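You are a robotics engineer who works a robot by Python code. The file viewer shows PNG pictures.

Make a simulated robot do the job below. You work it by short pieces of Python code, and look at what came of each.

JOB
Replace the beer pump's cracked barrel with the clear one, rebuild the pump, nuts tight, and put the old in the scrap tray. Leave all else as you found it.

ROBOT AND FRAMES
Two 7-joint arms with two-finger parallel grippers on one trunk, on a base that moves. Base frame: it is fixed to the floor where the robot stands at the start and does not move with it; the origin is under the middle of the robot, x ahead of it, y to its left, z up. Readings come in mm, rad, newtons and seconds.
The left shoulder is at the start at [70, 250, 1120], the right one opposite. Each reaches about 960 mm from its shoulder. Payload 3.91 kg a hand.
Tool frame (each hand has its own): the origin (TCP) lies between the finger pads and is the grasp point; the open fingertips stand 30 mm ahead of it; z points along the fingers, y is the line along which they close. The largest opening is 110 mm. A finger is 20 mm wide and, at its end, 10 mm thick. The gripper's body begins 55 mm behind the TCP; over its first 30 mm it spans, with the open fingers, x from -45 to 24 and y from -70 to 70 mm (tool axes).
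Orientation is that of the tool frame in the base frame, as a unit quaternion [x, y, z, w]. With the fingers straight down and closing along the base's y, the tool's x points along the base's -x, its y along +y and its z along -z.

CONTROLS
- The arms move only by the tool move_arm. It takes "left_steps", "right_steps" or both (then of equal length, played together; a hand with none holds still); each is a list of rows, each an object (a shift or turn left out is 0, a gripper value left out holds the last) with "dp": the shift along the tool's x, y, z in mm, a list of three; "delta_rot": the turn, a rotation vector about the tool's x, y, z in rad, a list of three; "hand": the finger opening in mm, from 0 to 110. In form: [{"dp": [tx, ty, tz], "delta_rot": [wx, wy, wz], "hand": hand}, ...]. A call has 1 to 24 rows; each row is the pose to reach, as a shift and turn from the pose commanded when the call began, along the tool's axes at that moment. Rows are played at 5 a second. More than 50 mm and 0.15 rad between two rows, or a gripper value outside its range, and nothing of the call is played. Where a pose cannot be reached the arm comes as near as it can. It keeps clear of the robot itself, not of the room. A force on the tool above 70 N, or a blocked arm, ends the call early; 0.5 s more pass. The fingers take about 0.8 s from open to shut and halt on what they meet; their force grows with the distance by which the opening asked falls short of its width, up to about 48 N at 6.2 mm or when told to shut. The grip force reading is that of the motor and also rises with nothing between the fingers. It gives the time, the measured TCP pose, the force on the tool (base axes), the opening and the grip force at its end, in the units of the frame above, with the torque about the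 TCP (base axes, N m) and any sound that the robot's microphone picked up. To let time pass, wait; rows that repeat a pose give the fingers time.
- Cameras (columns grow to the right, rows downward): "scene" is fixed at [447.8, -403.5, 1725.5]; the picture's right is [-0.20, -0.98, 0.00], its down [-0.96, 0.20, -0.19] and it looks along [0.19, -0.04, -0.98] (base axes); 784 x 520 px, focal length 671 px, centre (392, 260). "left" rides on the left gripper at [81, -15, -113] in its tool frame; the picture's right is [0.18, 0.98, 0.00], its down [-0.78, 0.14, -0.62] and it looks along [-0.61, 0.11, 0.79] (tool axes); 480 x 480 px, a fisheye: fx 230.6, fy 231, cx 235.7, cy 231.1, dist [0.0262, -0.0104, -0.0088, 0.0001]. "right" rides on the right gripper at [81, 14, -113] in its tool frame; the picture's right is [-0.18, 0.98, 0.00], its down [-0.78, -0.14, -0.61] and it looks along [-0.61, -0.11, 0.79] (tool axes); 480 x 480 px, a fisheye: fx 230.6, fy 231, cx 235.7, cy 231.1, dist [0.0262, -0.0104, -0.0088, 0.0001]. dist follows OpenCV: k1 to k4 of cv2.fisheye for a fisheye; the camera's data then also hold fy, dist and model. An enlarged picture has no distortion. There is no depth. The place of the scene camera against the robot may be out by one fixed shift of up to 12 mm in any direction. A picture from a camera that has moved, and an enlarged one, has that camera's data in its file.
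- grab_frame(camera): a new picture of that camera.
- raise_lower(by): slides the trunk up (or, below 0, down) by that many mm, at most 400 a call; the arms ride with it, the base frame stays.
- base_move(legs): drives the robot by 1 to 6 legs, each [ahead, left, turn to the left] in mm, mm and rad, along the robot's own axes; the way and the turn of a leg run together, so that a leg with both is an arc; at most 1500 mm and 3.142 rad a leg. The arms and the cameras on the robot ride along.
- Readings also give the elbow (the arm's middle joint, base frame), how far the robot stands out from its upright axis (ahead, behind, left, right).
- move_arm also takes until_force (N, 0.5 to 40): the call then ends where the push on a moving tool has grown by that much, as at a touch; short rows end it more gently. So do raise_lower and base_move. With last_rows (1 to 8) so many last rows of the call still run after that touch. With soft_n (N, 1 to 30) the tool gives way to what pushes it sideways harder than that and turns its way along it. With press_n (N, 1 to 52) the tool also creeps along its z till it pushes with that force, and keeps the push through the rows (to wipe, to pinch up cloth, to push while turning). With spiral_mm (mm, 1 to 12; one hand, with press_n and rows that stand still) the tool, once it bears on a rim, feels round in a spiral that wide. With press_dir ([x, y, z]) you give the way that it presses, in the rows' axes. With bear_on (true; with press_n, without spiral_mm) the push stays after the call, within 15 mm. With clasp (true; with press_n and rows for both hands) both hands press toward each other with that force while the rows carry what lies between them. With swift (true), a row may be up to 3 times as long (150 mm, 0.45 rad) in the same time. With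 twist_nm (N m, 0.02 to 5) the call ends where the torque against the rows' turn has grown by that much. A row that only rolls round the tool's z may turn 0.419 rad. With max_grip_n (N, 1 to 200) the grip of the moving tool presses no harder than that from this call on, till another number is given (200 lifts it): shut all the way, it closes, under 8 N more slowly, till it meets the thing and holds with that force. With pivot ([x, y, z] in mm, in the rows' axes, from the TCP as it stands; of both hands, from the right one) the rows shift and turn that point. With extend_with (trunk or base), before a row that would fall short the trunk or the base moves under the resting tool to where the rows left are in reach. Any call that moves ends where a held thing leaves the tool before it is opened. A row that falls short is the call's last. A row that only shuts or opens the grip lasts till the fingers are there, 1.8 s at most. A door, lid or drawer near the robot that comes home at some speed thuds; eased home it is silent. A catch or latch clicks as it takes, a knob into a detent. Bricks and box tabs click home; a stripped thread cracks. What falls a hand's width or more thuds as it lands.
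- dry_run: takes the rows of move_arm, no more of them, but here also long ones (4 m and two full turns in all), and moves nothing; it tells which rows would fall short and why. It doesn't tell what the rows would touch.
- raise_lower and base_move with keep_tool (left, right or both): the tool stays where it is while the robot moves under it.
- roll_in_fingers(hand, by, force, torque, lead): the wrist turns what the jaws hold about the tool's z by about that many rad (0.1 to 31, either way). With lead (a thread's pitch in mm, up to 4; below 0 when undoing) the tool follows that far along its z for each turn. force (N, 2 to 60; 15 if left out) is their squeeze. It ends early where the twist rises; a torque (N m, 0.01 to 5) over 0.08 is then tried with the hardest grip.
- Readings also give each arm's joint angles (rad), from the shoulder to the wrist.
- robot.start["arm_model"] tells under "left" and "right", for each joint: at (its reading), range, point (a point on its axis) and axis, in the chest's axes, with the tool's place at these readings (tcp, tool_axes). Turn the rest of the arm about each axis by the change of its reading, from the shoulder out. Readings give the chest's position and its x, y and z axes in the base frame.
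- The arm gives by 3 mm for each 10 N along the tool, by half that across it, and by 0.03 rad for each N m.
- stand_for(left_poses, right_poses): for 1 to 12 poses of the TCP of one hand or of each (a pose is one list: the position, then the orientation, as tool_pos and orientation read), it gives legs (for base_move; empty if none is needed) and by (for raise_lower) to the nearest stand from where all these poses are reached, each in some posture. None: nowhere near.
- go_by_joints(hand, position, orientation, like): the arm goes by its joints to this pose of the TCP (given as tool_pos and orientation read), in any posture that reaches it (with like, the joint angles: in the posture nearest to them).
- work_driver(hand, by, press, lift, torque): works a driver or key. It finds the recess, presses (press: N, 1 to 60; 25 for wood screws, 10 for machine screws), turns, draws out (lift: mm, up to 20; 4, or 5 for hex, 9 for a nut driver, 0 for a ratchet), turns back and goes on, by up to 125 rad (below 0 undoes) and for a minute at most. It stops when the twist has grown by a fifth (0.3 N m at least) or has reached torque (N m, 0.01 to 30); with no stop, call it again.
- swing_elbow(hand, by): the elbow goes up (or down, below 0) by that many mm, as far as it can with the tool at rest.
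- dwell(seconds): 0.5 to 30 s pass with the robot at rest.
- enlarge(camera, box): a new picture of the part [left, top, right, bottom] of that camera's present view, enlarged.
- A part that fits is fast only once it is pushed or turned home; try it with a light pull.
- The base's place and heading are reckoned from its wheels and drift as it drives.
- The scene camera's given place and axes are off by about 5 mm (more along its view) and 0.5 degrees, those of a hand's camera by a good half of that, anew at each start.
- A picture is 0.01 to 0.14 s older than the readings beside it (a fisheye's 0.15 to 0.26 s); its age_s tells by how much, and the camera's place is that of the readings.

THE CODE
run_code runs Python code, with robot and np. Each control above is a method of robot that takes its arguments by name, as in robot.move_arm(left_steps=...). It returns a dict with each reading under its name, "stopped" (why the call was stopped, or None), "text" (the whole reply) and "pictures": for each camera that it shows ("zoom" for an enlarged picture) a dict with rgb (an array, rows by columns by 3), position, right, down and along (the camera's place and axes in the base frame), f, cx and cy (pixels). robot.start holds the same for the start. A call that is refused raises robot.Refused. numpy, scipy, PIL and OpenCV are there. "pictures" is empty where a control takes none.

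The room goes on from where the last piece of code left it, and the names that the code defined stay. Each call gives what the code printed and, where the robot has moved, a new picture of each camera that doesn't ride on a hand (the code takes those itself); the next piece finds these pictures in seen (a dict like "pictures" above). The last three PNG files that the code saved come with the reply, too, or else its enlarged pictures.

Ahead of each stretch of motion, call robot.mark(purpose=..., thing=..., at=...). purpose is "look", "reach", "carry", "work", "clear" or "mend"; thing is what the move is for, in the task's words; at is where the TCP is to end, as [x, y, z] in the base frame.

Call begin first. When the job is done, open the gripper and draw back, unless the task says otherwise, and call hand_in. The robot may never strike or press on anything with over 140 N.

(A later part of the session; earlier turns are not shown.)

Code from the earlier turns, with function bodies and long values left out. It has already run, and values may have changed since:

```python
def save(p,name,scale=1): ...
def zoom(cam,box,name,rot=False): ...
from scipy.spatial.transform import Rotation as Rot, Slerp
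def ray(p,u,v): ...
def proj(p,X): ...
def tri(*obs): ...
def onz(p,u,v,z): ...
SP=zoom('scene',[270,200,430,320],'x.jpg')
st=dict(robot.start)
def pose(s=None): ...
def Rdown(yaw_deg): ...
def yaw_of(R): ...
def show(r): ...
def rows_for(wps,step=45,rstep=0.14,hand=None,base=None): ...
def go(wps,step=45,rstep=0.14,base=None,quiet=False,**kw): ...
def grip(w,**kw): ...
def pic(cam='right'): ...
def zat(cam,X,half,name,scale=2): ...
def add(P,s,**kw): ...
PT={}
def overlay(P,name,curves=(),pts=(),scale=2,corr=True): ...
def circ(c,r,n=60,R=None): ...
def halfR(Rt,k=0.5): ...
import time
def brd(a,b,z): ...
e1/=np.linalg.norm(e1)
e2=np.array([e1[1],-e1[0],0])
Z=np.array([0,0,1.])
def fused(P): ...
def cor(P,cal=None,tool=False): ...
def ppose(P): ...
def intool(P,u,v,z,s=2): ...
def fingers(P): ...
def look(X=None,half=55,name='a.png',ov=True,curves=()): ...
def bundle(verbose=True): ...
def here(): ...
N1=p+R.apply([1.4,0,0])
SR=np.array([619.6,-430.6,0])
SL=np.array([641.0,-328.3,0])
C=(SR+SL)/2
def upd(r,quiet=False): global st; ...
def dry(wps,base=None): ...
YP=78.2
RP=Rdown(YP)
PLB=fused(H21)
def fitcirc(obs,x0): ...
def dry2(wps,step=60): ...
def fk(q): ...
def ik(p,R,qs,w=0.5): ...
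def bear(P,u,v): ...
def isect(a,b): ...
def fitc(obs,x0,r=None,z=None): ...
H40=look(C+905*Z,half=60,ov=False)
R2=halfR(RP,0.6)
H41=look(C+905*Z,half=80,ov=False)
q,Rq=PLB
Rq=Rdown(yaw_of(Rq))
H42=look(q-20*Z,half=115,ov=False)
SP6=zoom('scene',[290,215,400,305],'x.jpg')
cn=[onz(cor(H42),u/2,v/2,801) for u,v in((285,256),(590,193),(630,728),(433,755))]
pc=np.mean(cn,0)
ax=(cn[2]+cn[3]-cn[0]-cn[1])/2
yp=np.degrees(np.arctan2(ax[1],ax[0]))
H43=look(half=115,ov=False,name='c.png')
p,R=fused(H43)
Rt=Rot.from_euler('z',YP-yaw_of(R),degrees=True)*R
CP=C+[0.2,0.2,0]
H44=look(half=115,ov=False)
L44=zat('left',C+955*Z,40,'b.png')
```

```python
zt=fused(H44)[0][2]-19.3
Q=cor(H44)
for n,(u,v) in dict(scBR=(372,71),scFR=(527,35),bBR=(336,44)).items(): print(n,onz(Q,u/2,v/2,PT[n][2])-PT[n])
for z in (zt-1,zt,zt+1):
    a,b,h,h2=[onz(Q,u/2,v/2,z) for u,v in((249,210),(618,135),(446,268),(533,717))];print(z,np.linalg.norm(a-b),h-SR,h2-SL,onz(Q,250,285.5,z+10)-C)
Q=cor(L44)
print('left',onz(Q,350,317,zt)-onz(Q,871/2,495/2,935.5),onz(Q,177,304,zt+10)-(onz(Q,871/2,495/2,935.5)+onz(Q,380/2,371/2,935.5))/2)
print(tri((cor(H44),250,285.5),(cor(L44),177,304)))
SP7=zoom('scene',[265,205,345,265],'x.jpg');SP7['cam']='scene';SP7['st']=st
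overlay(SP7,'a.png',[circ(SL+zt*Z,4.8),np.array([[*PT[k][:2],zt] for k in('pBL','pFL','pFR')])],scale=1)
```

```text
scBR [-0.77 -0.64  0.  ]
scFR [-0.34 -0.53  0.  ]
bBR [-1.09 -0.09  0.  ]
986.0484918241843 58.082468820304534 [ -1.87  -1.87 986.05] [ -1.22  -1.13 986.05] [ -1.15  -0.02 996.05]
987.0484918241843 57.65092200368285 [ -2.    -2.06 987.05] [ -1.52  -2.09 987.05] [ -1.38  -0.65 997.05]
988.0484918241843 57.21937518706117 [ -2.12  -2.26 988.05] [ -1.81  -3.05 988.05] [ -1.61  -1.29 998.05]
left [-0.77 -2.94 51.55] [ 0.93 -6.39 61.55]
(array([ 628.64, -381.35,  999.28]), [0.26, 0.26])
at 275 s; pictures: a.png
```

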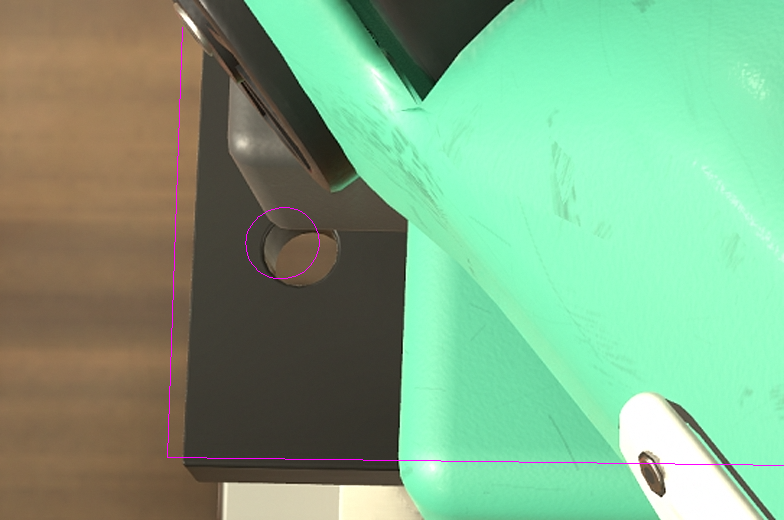

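```python
p,R=fused(H44);d=np.array([1.3,2.1,0]);R2=Rot.from_euler('z',0.3,degrees=True)*R
r=go([(p+d-4*Z,R2,None,2.5),(p+d-20*Z,R2,None,2),(p+d-33*Z,R2,None,3.5)],base=(p,R),until_force=6)
time.sleep(0.3)
H45=look(half=115,ov=False);zt=fused(H45)[0][2]-19.3
overlay(H45,'a.png',[circ(SL+zt*Z,4.8),circ(SR+zt*Z,4.8)],[PT['sR'],PT['scBR'],PT['scFR']])
L45=zat('left',C+935*Z,40,'b.png')
SP8=zoom('scene',[265,205,345,265],'x.jpg');SP8['cam']='scene';SP8['st']=st
overlay(SP8,'c.png',[circ(SL+zt*Z,4.8),np.array([[*PT[k][:2],zt] for k in('pBL','pFL','pFR')])],scale=1)
```

```text
t 278.6 pos [ 630.9 -378.7  973.6] yaw 78.4 zax [-1.  2.] F [0.4, 0.4, -1.9] T [0.01, -0.02, 0.0] w 57.7 gf 47.8 stop None
fused [ 630.67 -378.24  973.73] [-1.  1.]
at 279 s; pictures: scene, a.png, b.png, c.png
```

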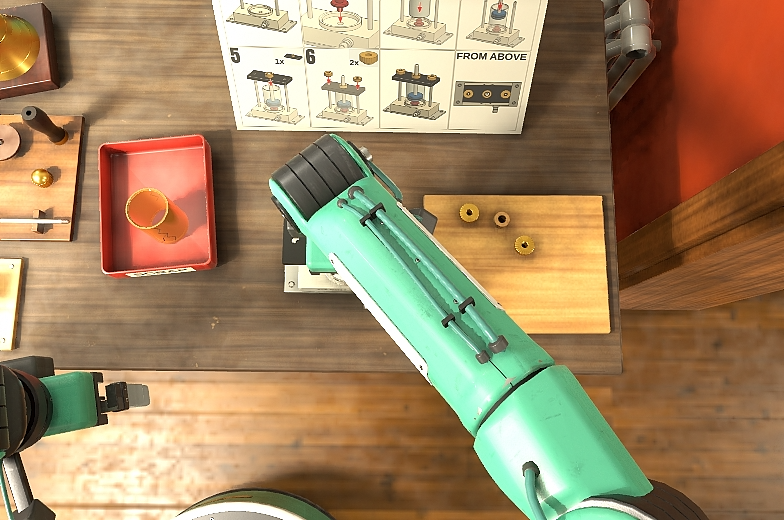

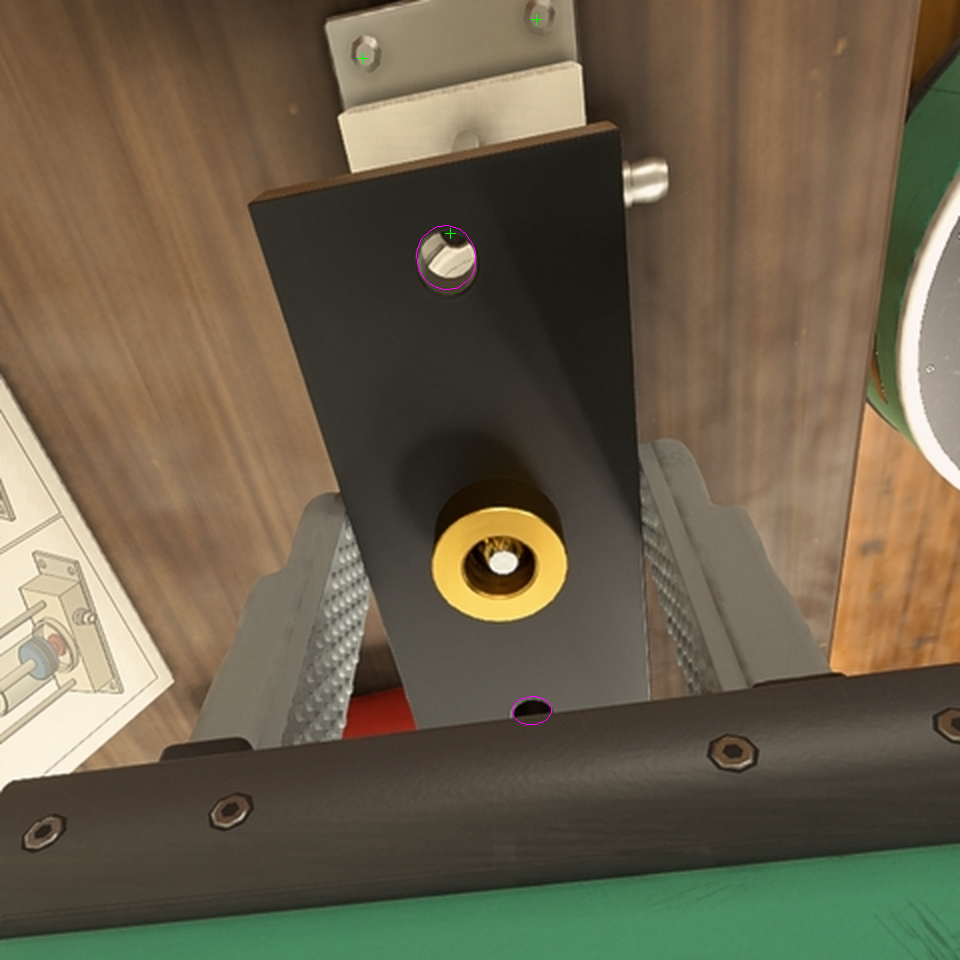

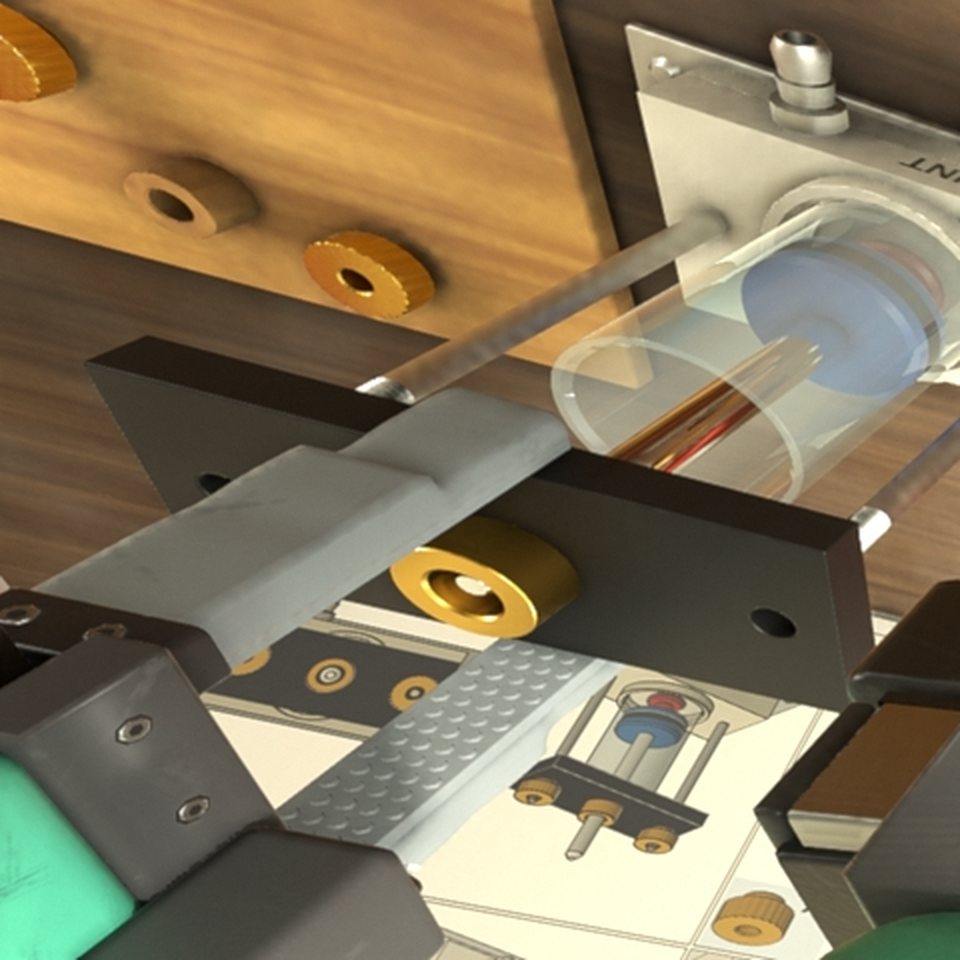

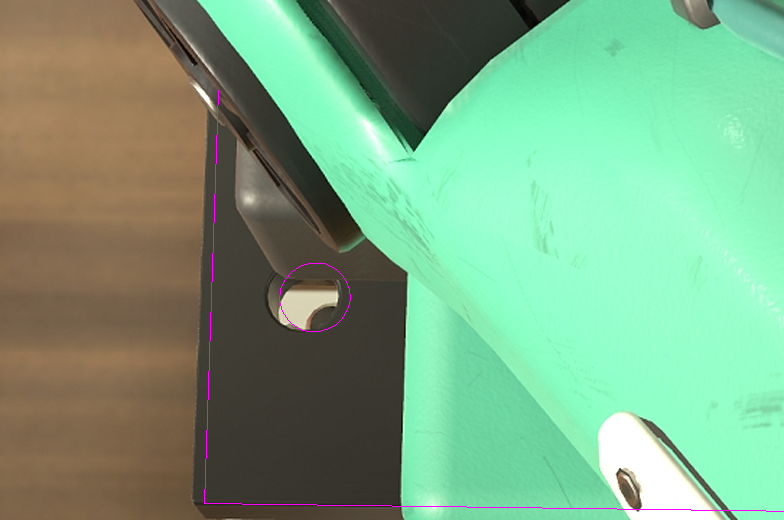

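```python
p,R=fused(H45);d=1.0*e2-0.2*e1
r=go([(p+d-3*Z,R,None,2),(p+d-14*Z,R,None,2),(p+d-32*Z,R,None,3.7),(p+d-47*Z,R,None,1.5)],base=(p,R),until_force=9)
time.sleep(0.3)
H46=look(half=115,ov=False)
L46=zat('left',C+900*Z,40,'b.png');overlay(L46,'b.png',[np.array([PT[k] for k in('pBL','pFL','pFR','pBR')])])
```

```text
t 283.3 pos [ 630.2 -380.   934.9] yaw 78.3 zax [-7. -1.] F [-0.7, -1.0, 0.5] T [-0.03, 0.02, 0.01] w 57.7 gf 48.2 stop stopped in row 21 (right hand): the force on the tool changed by as much as was asked; the commanded pose now lies on the row's line, as far along as the tool got
fused [ 630.84 -378.72  935.71] [-6. -1.]
at 283 s; pictures: scene, a.png, b.png
```

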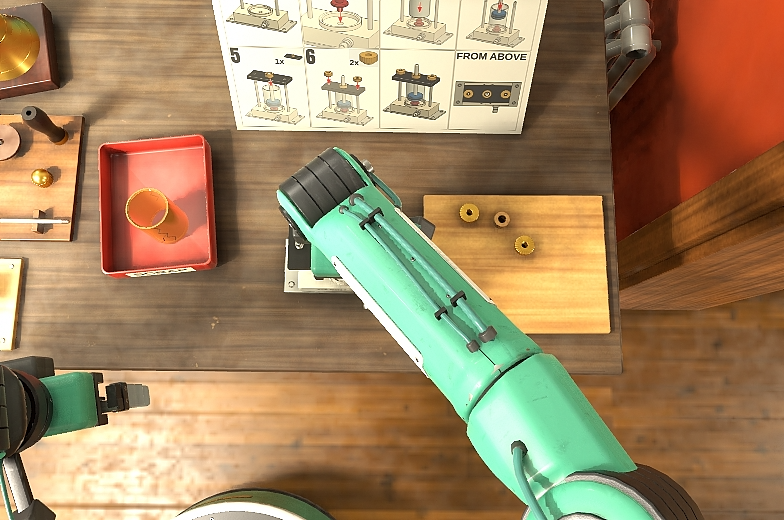

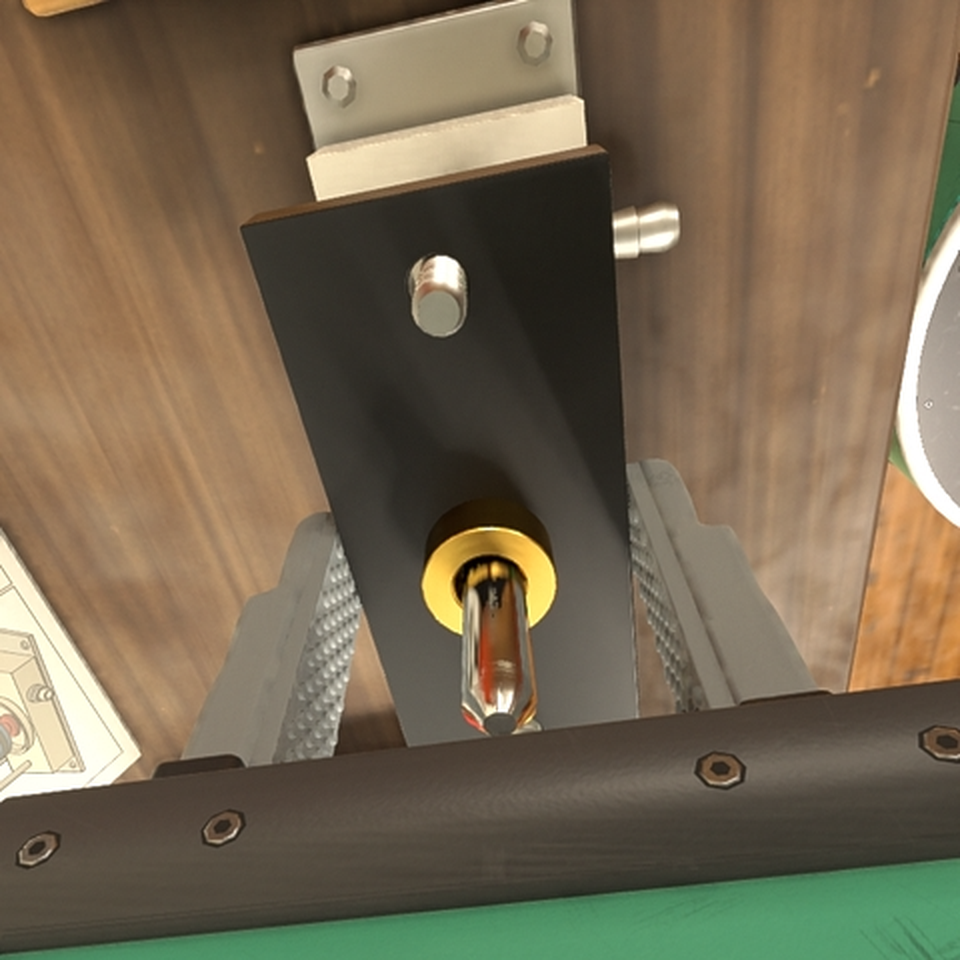

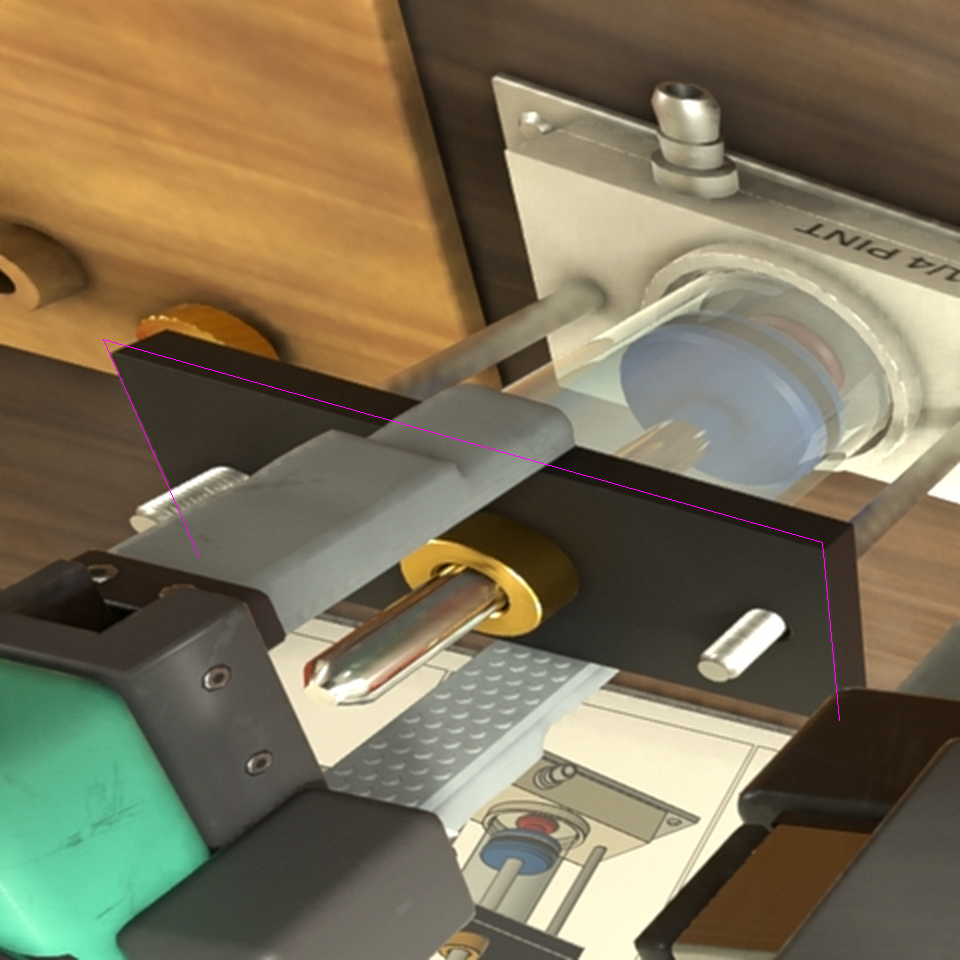

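```python
p,R=fused(H46);RN=Rdown(90)
w=[(p+84*Z,R,None,28),(p+[8,-45,90],RP,44),(N1+[-4,25,150],Rdown(85),44),(N1+[0,2,80],RN,44),(N1+26*Z,RN,44,18)]
t=robot.dry_run(right_steps=rows_for(w+[(N1-3*Z,RN)],base=(p,R)))['text'];print(t);assert 'every' in t
robot.mark(purpose='clear',thing='top plate',at=(p+84*Z).tolist())
r=grip(76)
robot.mark(purpose='reach',thing='first nut',at=N1.tolist())
r=go(w,base=(p,R))
time.sleep(0.3)
H47=look(N1-18*Z,half=60,curves=[circ([N1[0],N1[1],804.5],14)])
SP9=zoom('scene',[270,200,430,320],'b.png')
```

```text
every row is in reach
t 283.9 pos [ 630.8 -380.2  936.2] yaw 78.4 zax [0. 0.] F [-0.8, 0.0, 0.5] T [-0.02, 0.0, -0.02] w 75.6 gf 0.1 stop None
t 287.1 pos [ 669.2 -565.2  849.3] yaw 90.0 zax [3. 6.] F [0.5, -0.1, -0.8] T [0.02, 0.02, 0.02] w 43.8 gf 0.1 stop None
fused [ 669.41 -564.37  848.78] [2. 5.]
at 287 s; pictures: scene, a.png, b.png
```

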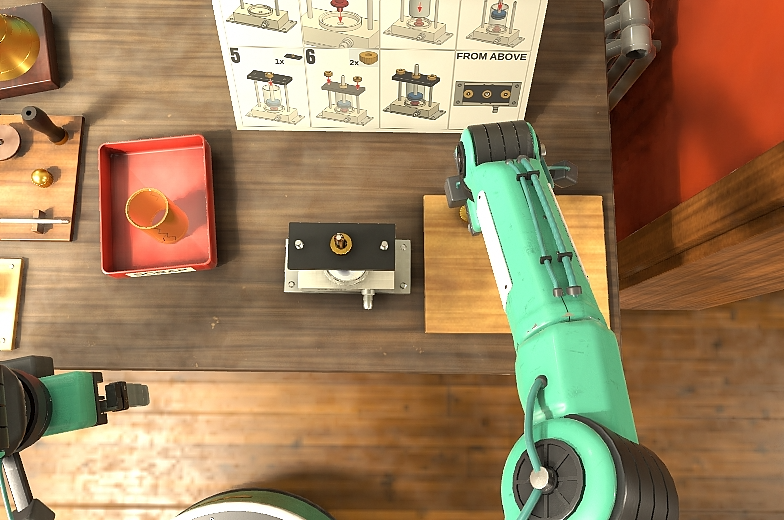

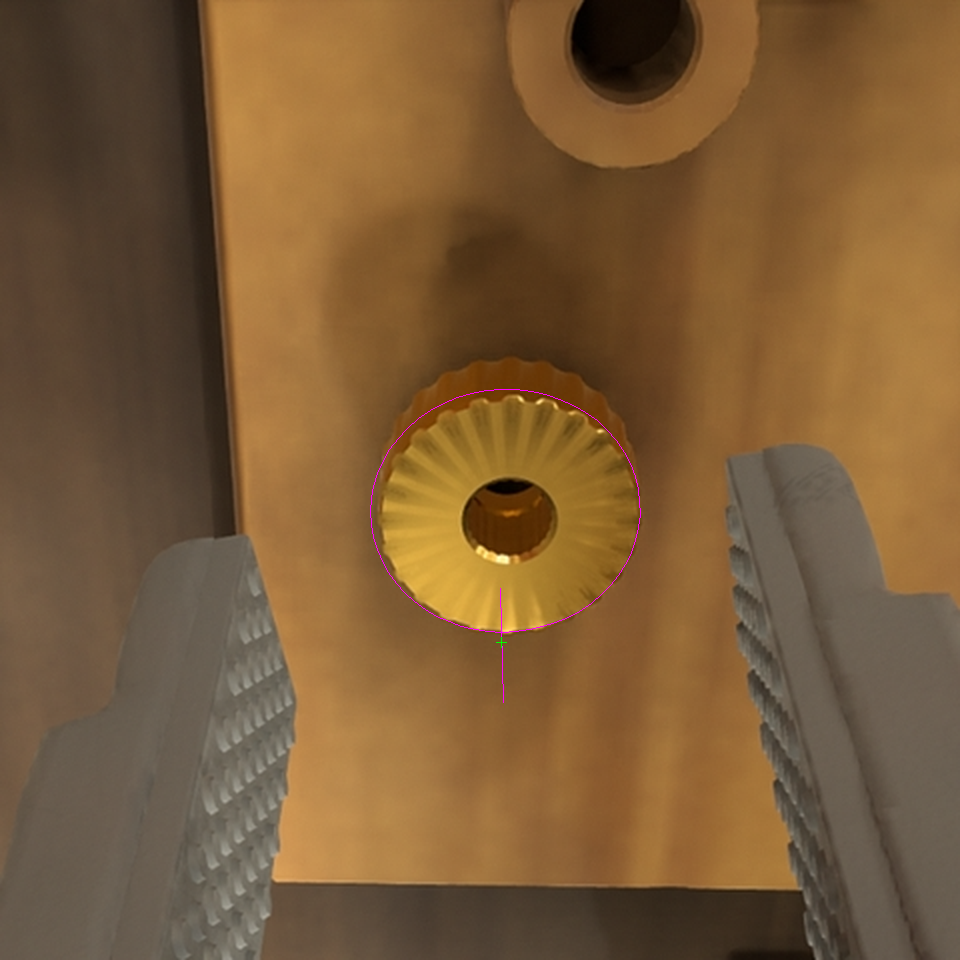

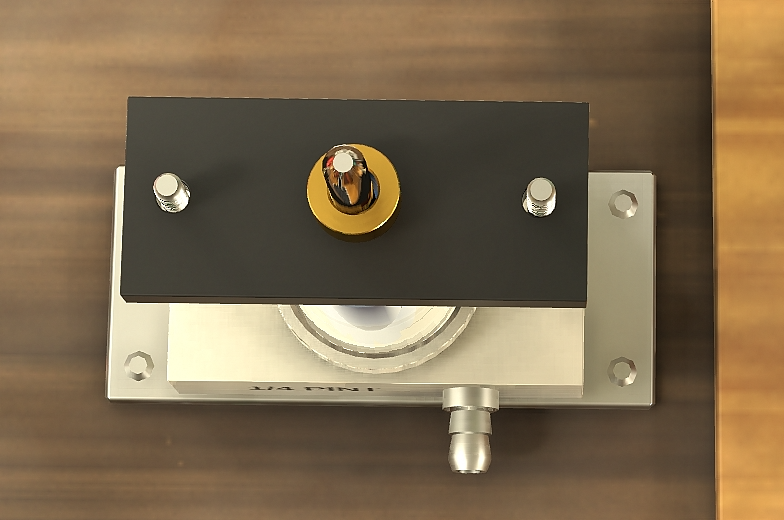

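```python
n=onz(cor(H47),509/2,520/2,804.5);print(n)
p,R=fused(H47)
r=go([([n[0],n[1],823.2],halfR(RN,0.6),40,8)],base=(p,R))
r=grip(0)
time.sleep(0.3)
H48=look(name='c.png')
p,R=fused(H48);NG=(p,R)
robot.mark(purpose='carry',thing='first nut',at=(SR+957*Z).tolist())
S=SR+[0,-0.7,0];RT=Rdown(168)
r=go([(p+30*Z,R,None,15),(p+[-5,15,125],Rdown(112)),(p+[-22,65,165],Rdown(140)),(S+[3,-10,990],Rdown(162)),(S+985*Z,RT),(S+976*Z,RT,None,5)],base=(p,R))
time.sleep(0.3)
H49=look(half=70);L49=zat('left',PT['sR'],25,'b.png')
```

```text
[ 668.43 -563.91  804.5 ]
t 288.3 pos [ 669.  -565.4  822.7] yaw 90.0 zax [ 3. -3.] F [0.6, 0.2, -0.1] T [-0.03, 0.02, 0.03] w 39.6 gf 0.0 stop None
t 288.8 pos [ 669.4 -565.2  823. ] yaw 90.0 zax [ 1. -1.] F [0.4, -0.4, -0.5] T [0.01, 0.04, 0.01] w 25.8 gf 47.9 stop None
fused [ 669.31 -564.45  823.79] [3. 0.]
t 292.1 pos [ 618.9 -432.4  975.6] yaw 167.9 zax [-2.  2.] F [-0.1, 0.9, -0.7] T [-0.02, 0.01, 0.04] w 25.8 gf 47.7 stop None
fused [ 619.55 -432.46  975.68] [-1.  2.]
at 292 s; pictures: scene, c.png, a.png, b.png
```

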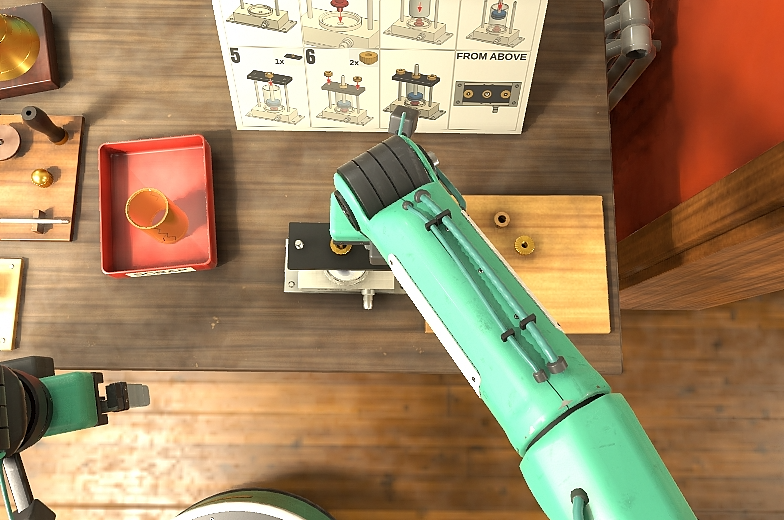

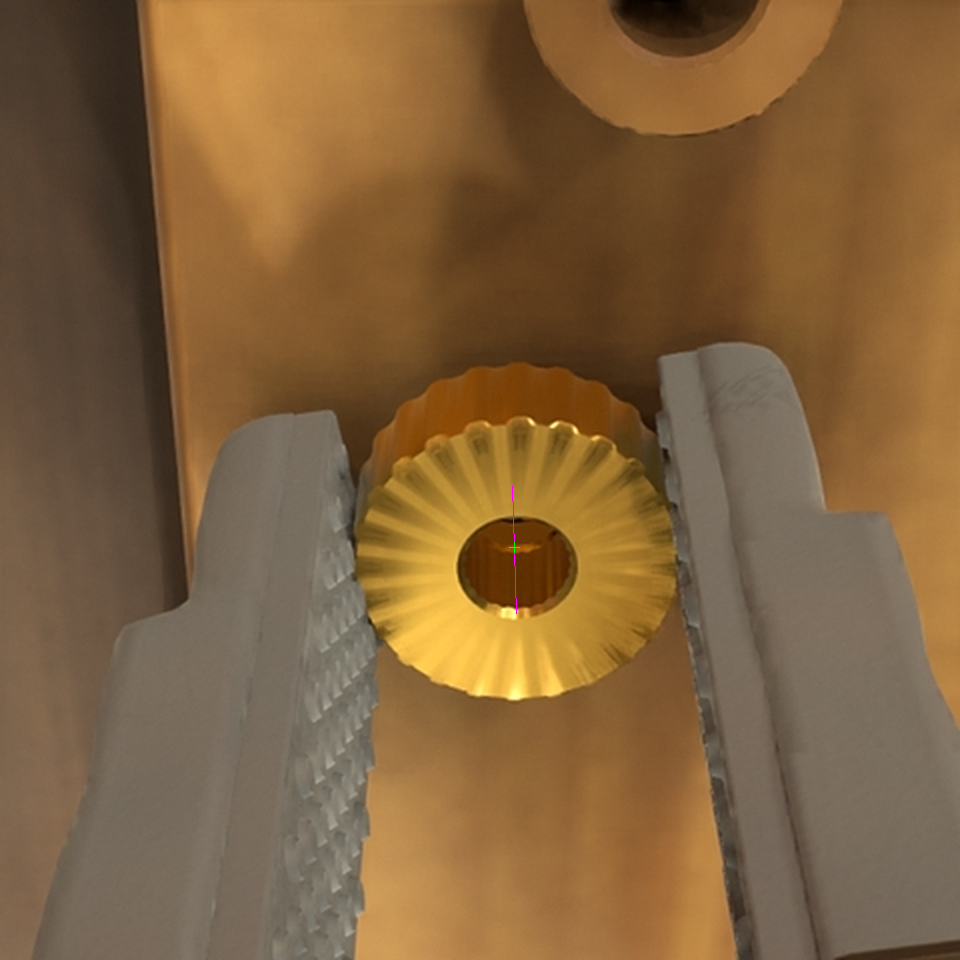

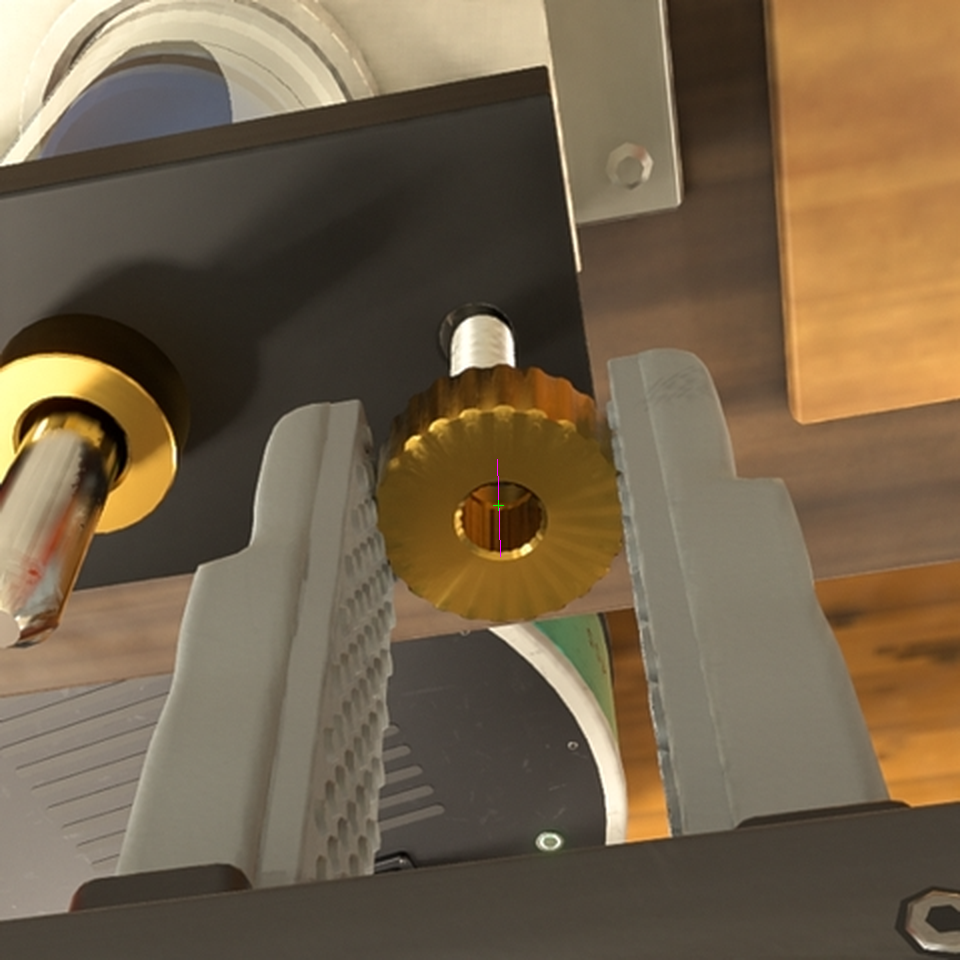

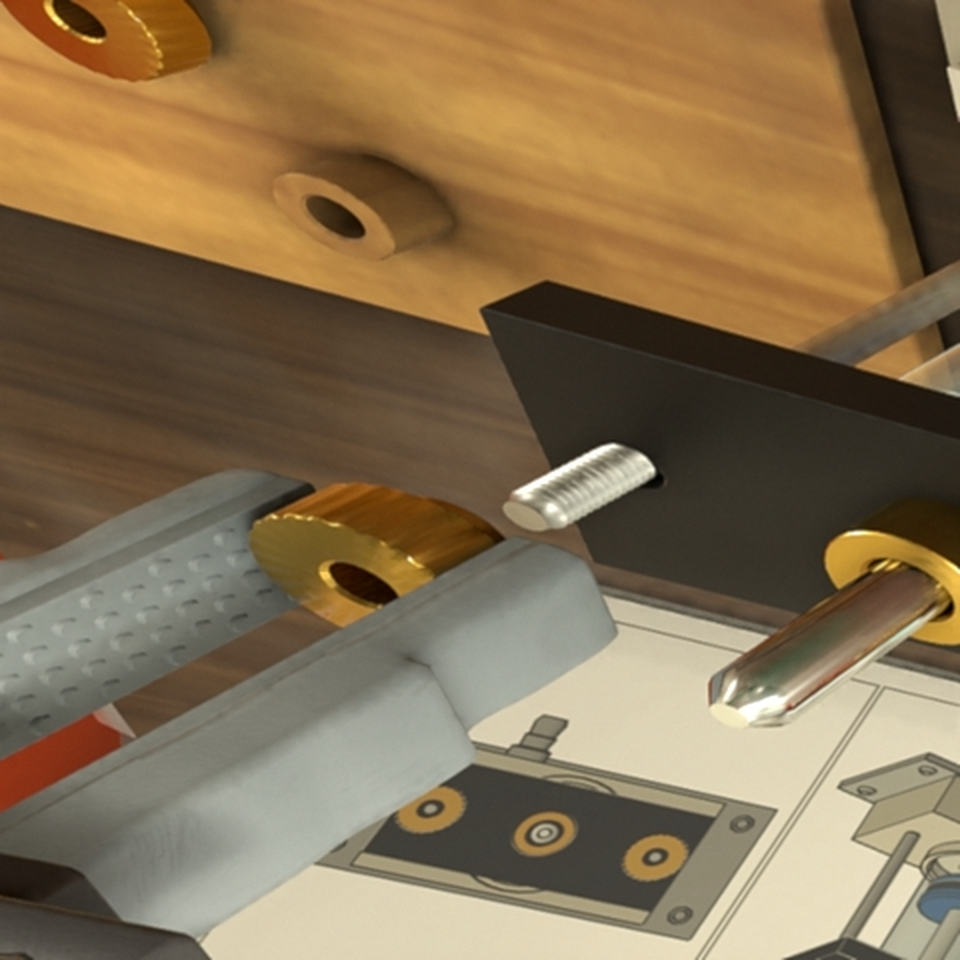

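```python
SP9['cam']='scene';SP9['st']=st
for k,(a,b) in dict(pBL=((127,97),(130,100)),pBR=((589,103),(590,106)),pFL=((120,295),(123,298)),pFR=((587,301),(589,304))).items():
    PT[k+'2']=PT[k]+onz(cor(SP9),*a,916.8)-onz(cor(SP),*b,916.8)
zn=fused(H49)[0][2]-19.3
Q=cor(H49);nn=onz(Q,501/2,519/2,zn);dr=onz(Q,550/2,95/2,916.8)-PT['pBR2'];print('nut',nn,'drift',dr,'offset',nn-SR-dr,'stud side',onz(Q,483/2,343/2,916.8)-SR)
Q=cor(L49);print('left offset',onz(Q,361/2,584/2,zn)-onz(Q,524/2,516/2,935.5))
print(intool(H49,501,519,19.3))
```

```text
nut [ 618.24 -432.18  956.38] drift [ 0.56  0.06 -0.02] offset [ -1.92  -1.64 956.4 ] stud side [  0.95  -0.63 916.8 ]
left offset [ 0.89 -5.32 20.88]
[-1.3   0.03 19.3 ]
at 292 s; pictures: none, as the robot has not moved
```

```python
p,R=fused(H49);d=np.array([0.9,2.0,0])
r=go([(p+d-2*Z,R,None,2),(p+d-28*Z,R,None,1.5)],base=(p,R),until_force=4)
time.sleep(0.3)
H50=look();L50=zat('left',PT['sR'],25,'b.png')
```

```text
t 294.2 pos [ 619.7 -430.   970. ] yaw 167.8 zax [0. 2.] F [0.6, -0.2, -0.7] T [-0.01, -0.04, 0.0] w 25.8 gf 47.9 stop stopped in row 8 (right hand): the force on the tool changed by as much as was asked; the commanded pose now lies on the row's line, as far along as the tool got
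fused [ 620.14 -429.85  969.94] [-0.  2.]
at 294 s; pictures: scene, a.png, b.png
```

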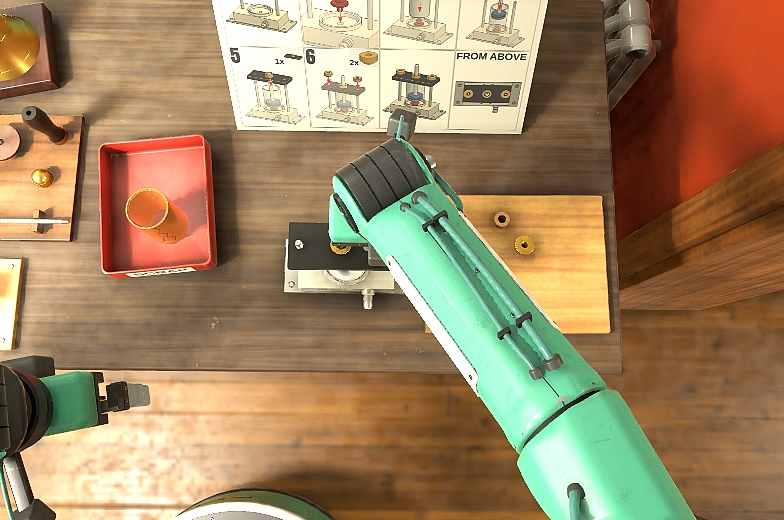

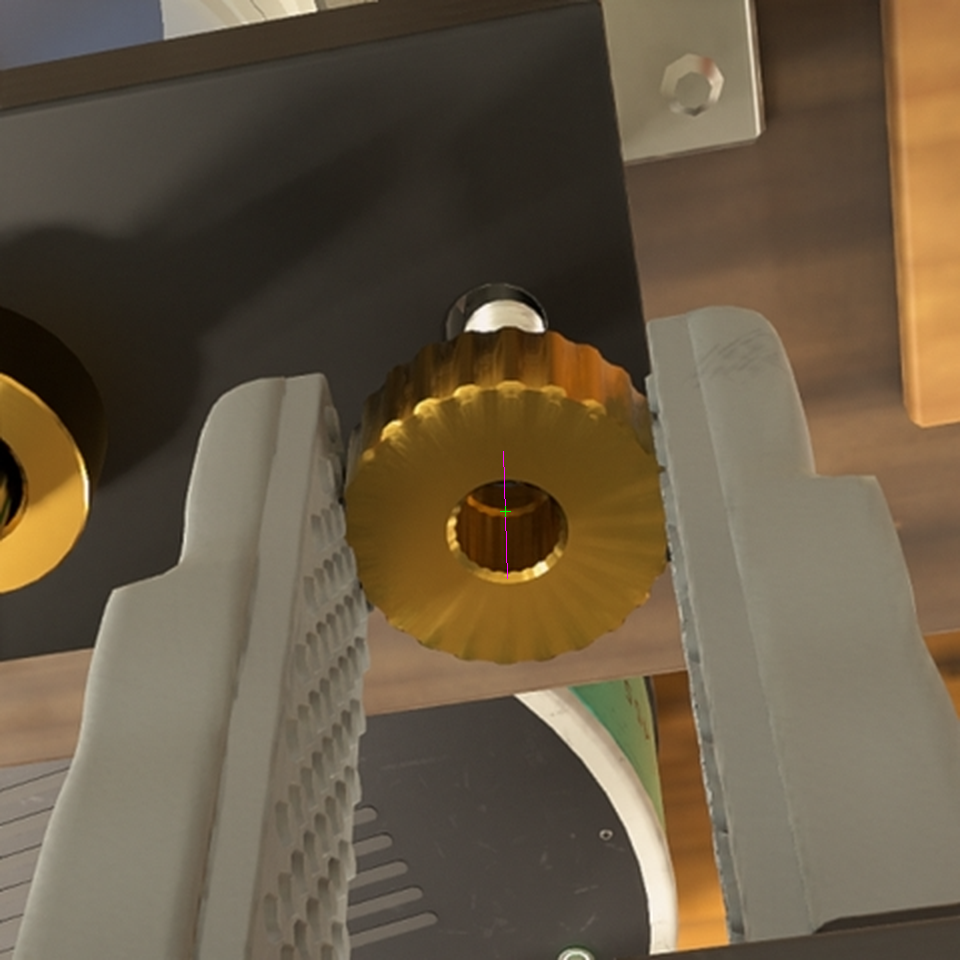

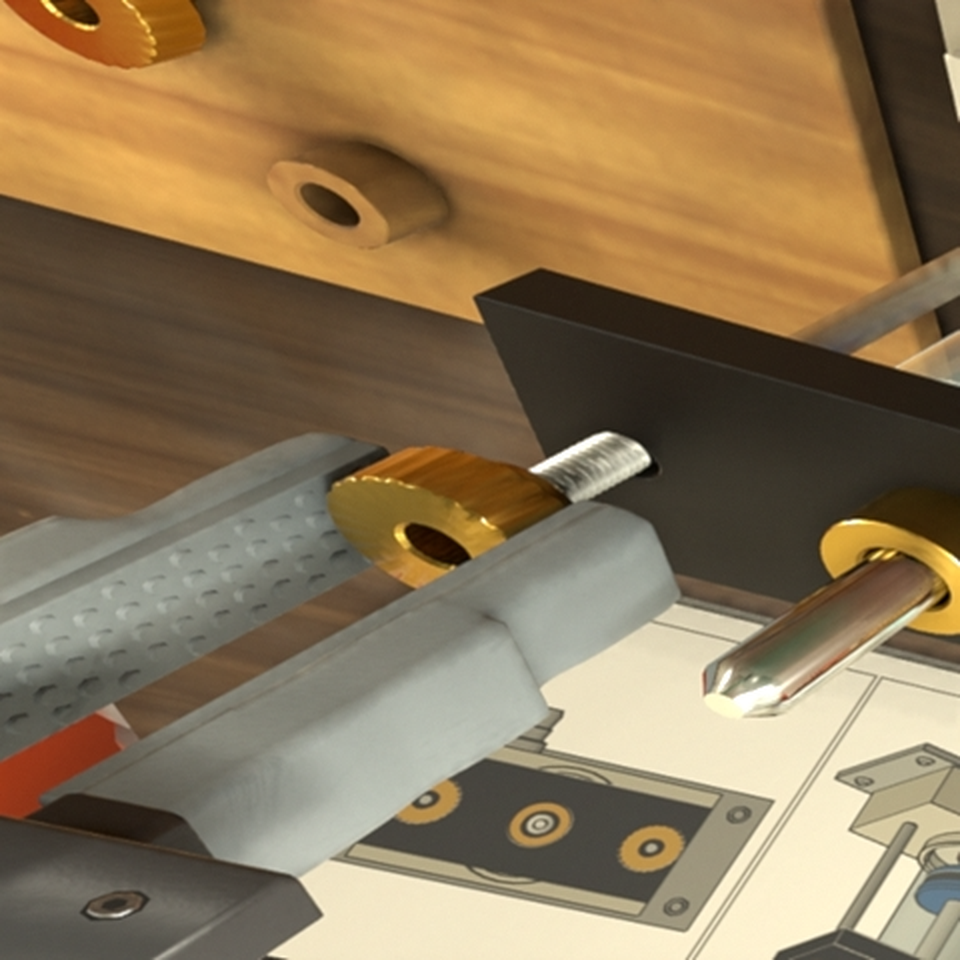

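```python
Q=cor(H50);dr=onz(Q,603/2,2/2,916.8)-PT['pBR2'];print(dr,onz(Q,692/2,85/2,PT['scFR'][2])-PT['scFR'])
for k in (17,18,19,20):
    zn=fused(H50)[0][2]-k
    print(k,onz(cor(H50),507/2,531/2,zn)-SR-dr,onz(cor(L50),436/2,545/2,zn)-onz(cor(L50),518/2,504/2,935.5))
print(fitc([(H50,2,[(445,326),(497,283),(548,322)])],[620,-430,916.8,5],z=916.8))
```

```text
[-0.28  0.59 -0.02] [0.01 0.65 0.  ]
17 [  0.81   0.1  952.96] [-4.26  6.16 17.44]
18 [  0.21   0.32 951.96] [-3.32  4.69 16.44]
19 [ -0.38   0.53 950.96] [-2.37  3.22 15.44]
20 [ -0.97   0.75 949.96] [-1.42  1.75 14.44]
(array([ 620.21, -429.44,  916.8 ,    5.02]), array([0., 0., 0., 0.]))
at 294 s; pictures: none, as the robot has not moved
```

```python
p,R=fused(H50);d=np.array([1.0,-0.8,0])
r=go([(p+d-0.3*Z,R,None,2),(p+d-22*Z,R,None,1.5)],base=(p,R),until_force=6)
time.sleep(0.3)
H51=look();L51=zat('left',PT['sR'],25,'b.png')
```

```text
t 297.4 pos [ 620.7 -431.2  956.2] yaw 167.9 zax [2. 2.] F [2.9, -1.7, 1.2] T [-0.01, -0.03, 0.0] w 25.8 gf 48.0 stop stopped in row 13 (right hand): the force on the tool changed by as much as was asked; the commanded pose now lies on the row's line, as far along as the tool got
fused [ 621.12 -430.54  956.37] [1. 2.]
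at 297 s; pictures: scene, a.png, b.png
```

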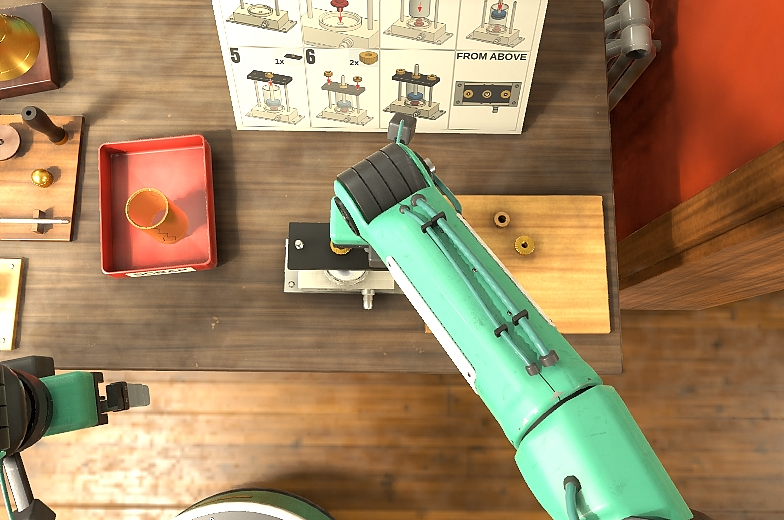

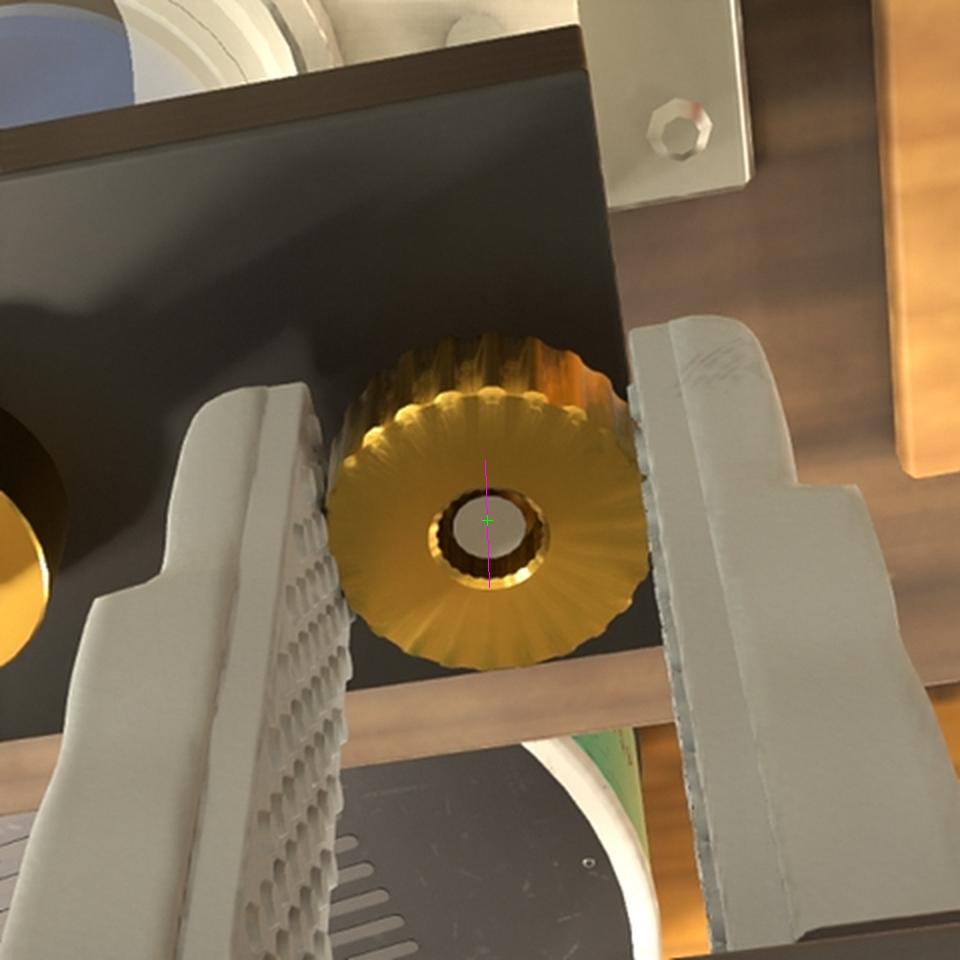

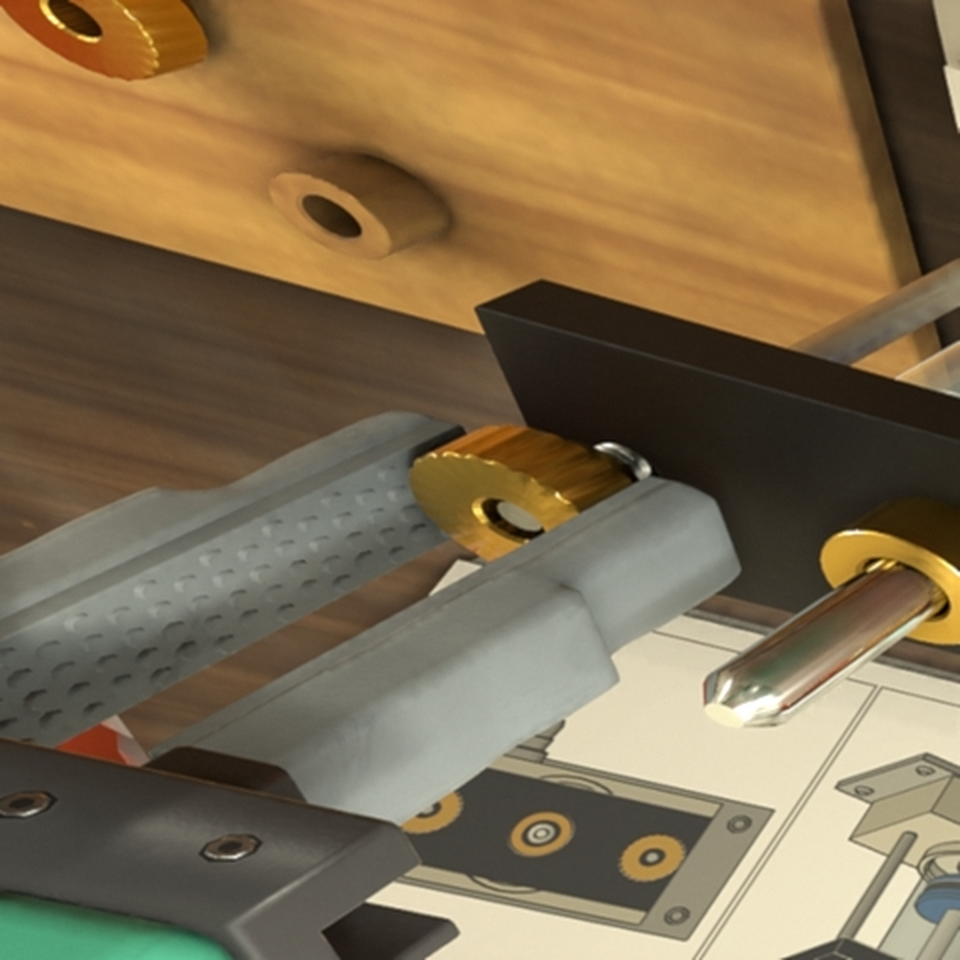

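```python
robot.mark(purpose='work',thing='first nut',at=(SR+951*Z).tolist())
r=upd(robot.roll_in_fingers(hand='right',by=27,force=30,torque=0.6,lead=1.35));print(r['right_joint angles'])
time.sleep(0.3)
H52=look();L52=zat('left',C+915*Z,36,'b.png');overlay(L52,'b.png',[np.array([PT[k] for k in('pBL2','pFL2','pFR2','pBR2')])])
```

```text
t 351.8 pos [ 618.9 -431.1  952. ] yaw -119.6 zax [-2.  3.] F [-0.1, 0.1, -0.7] T [-0.02, -0.06, 0.01] w 40.6 gf 0.1 stop None
  >> fingers rolled: 27.0
  >> strokes: 9
[-0.782, 2.423, 0.34, 1.567, 2.241, -1.038, 2.379]
fused [ 620.1  -430.81  952.05] [-2.  3.]
at 352 s; pictures: scene, a.png, b.png
```

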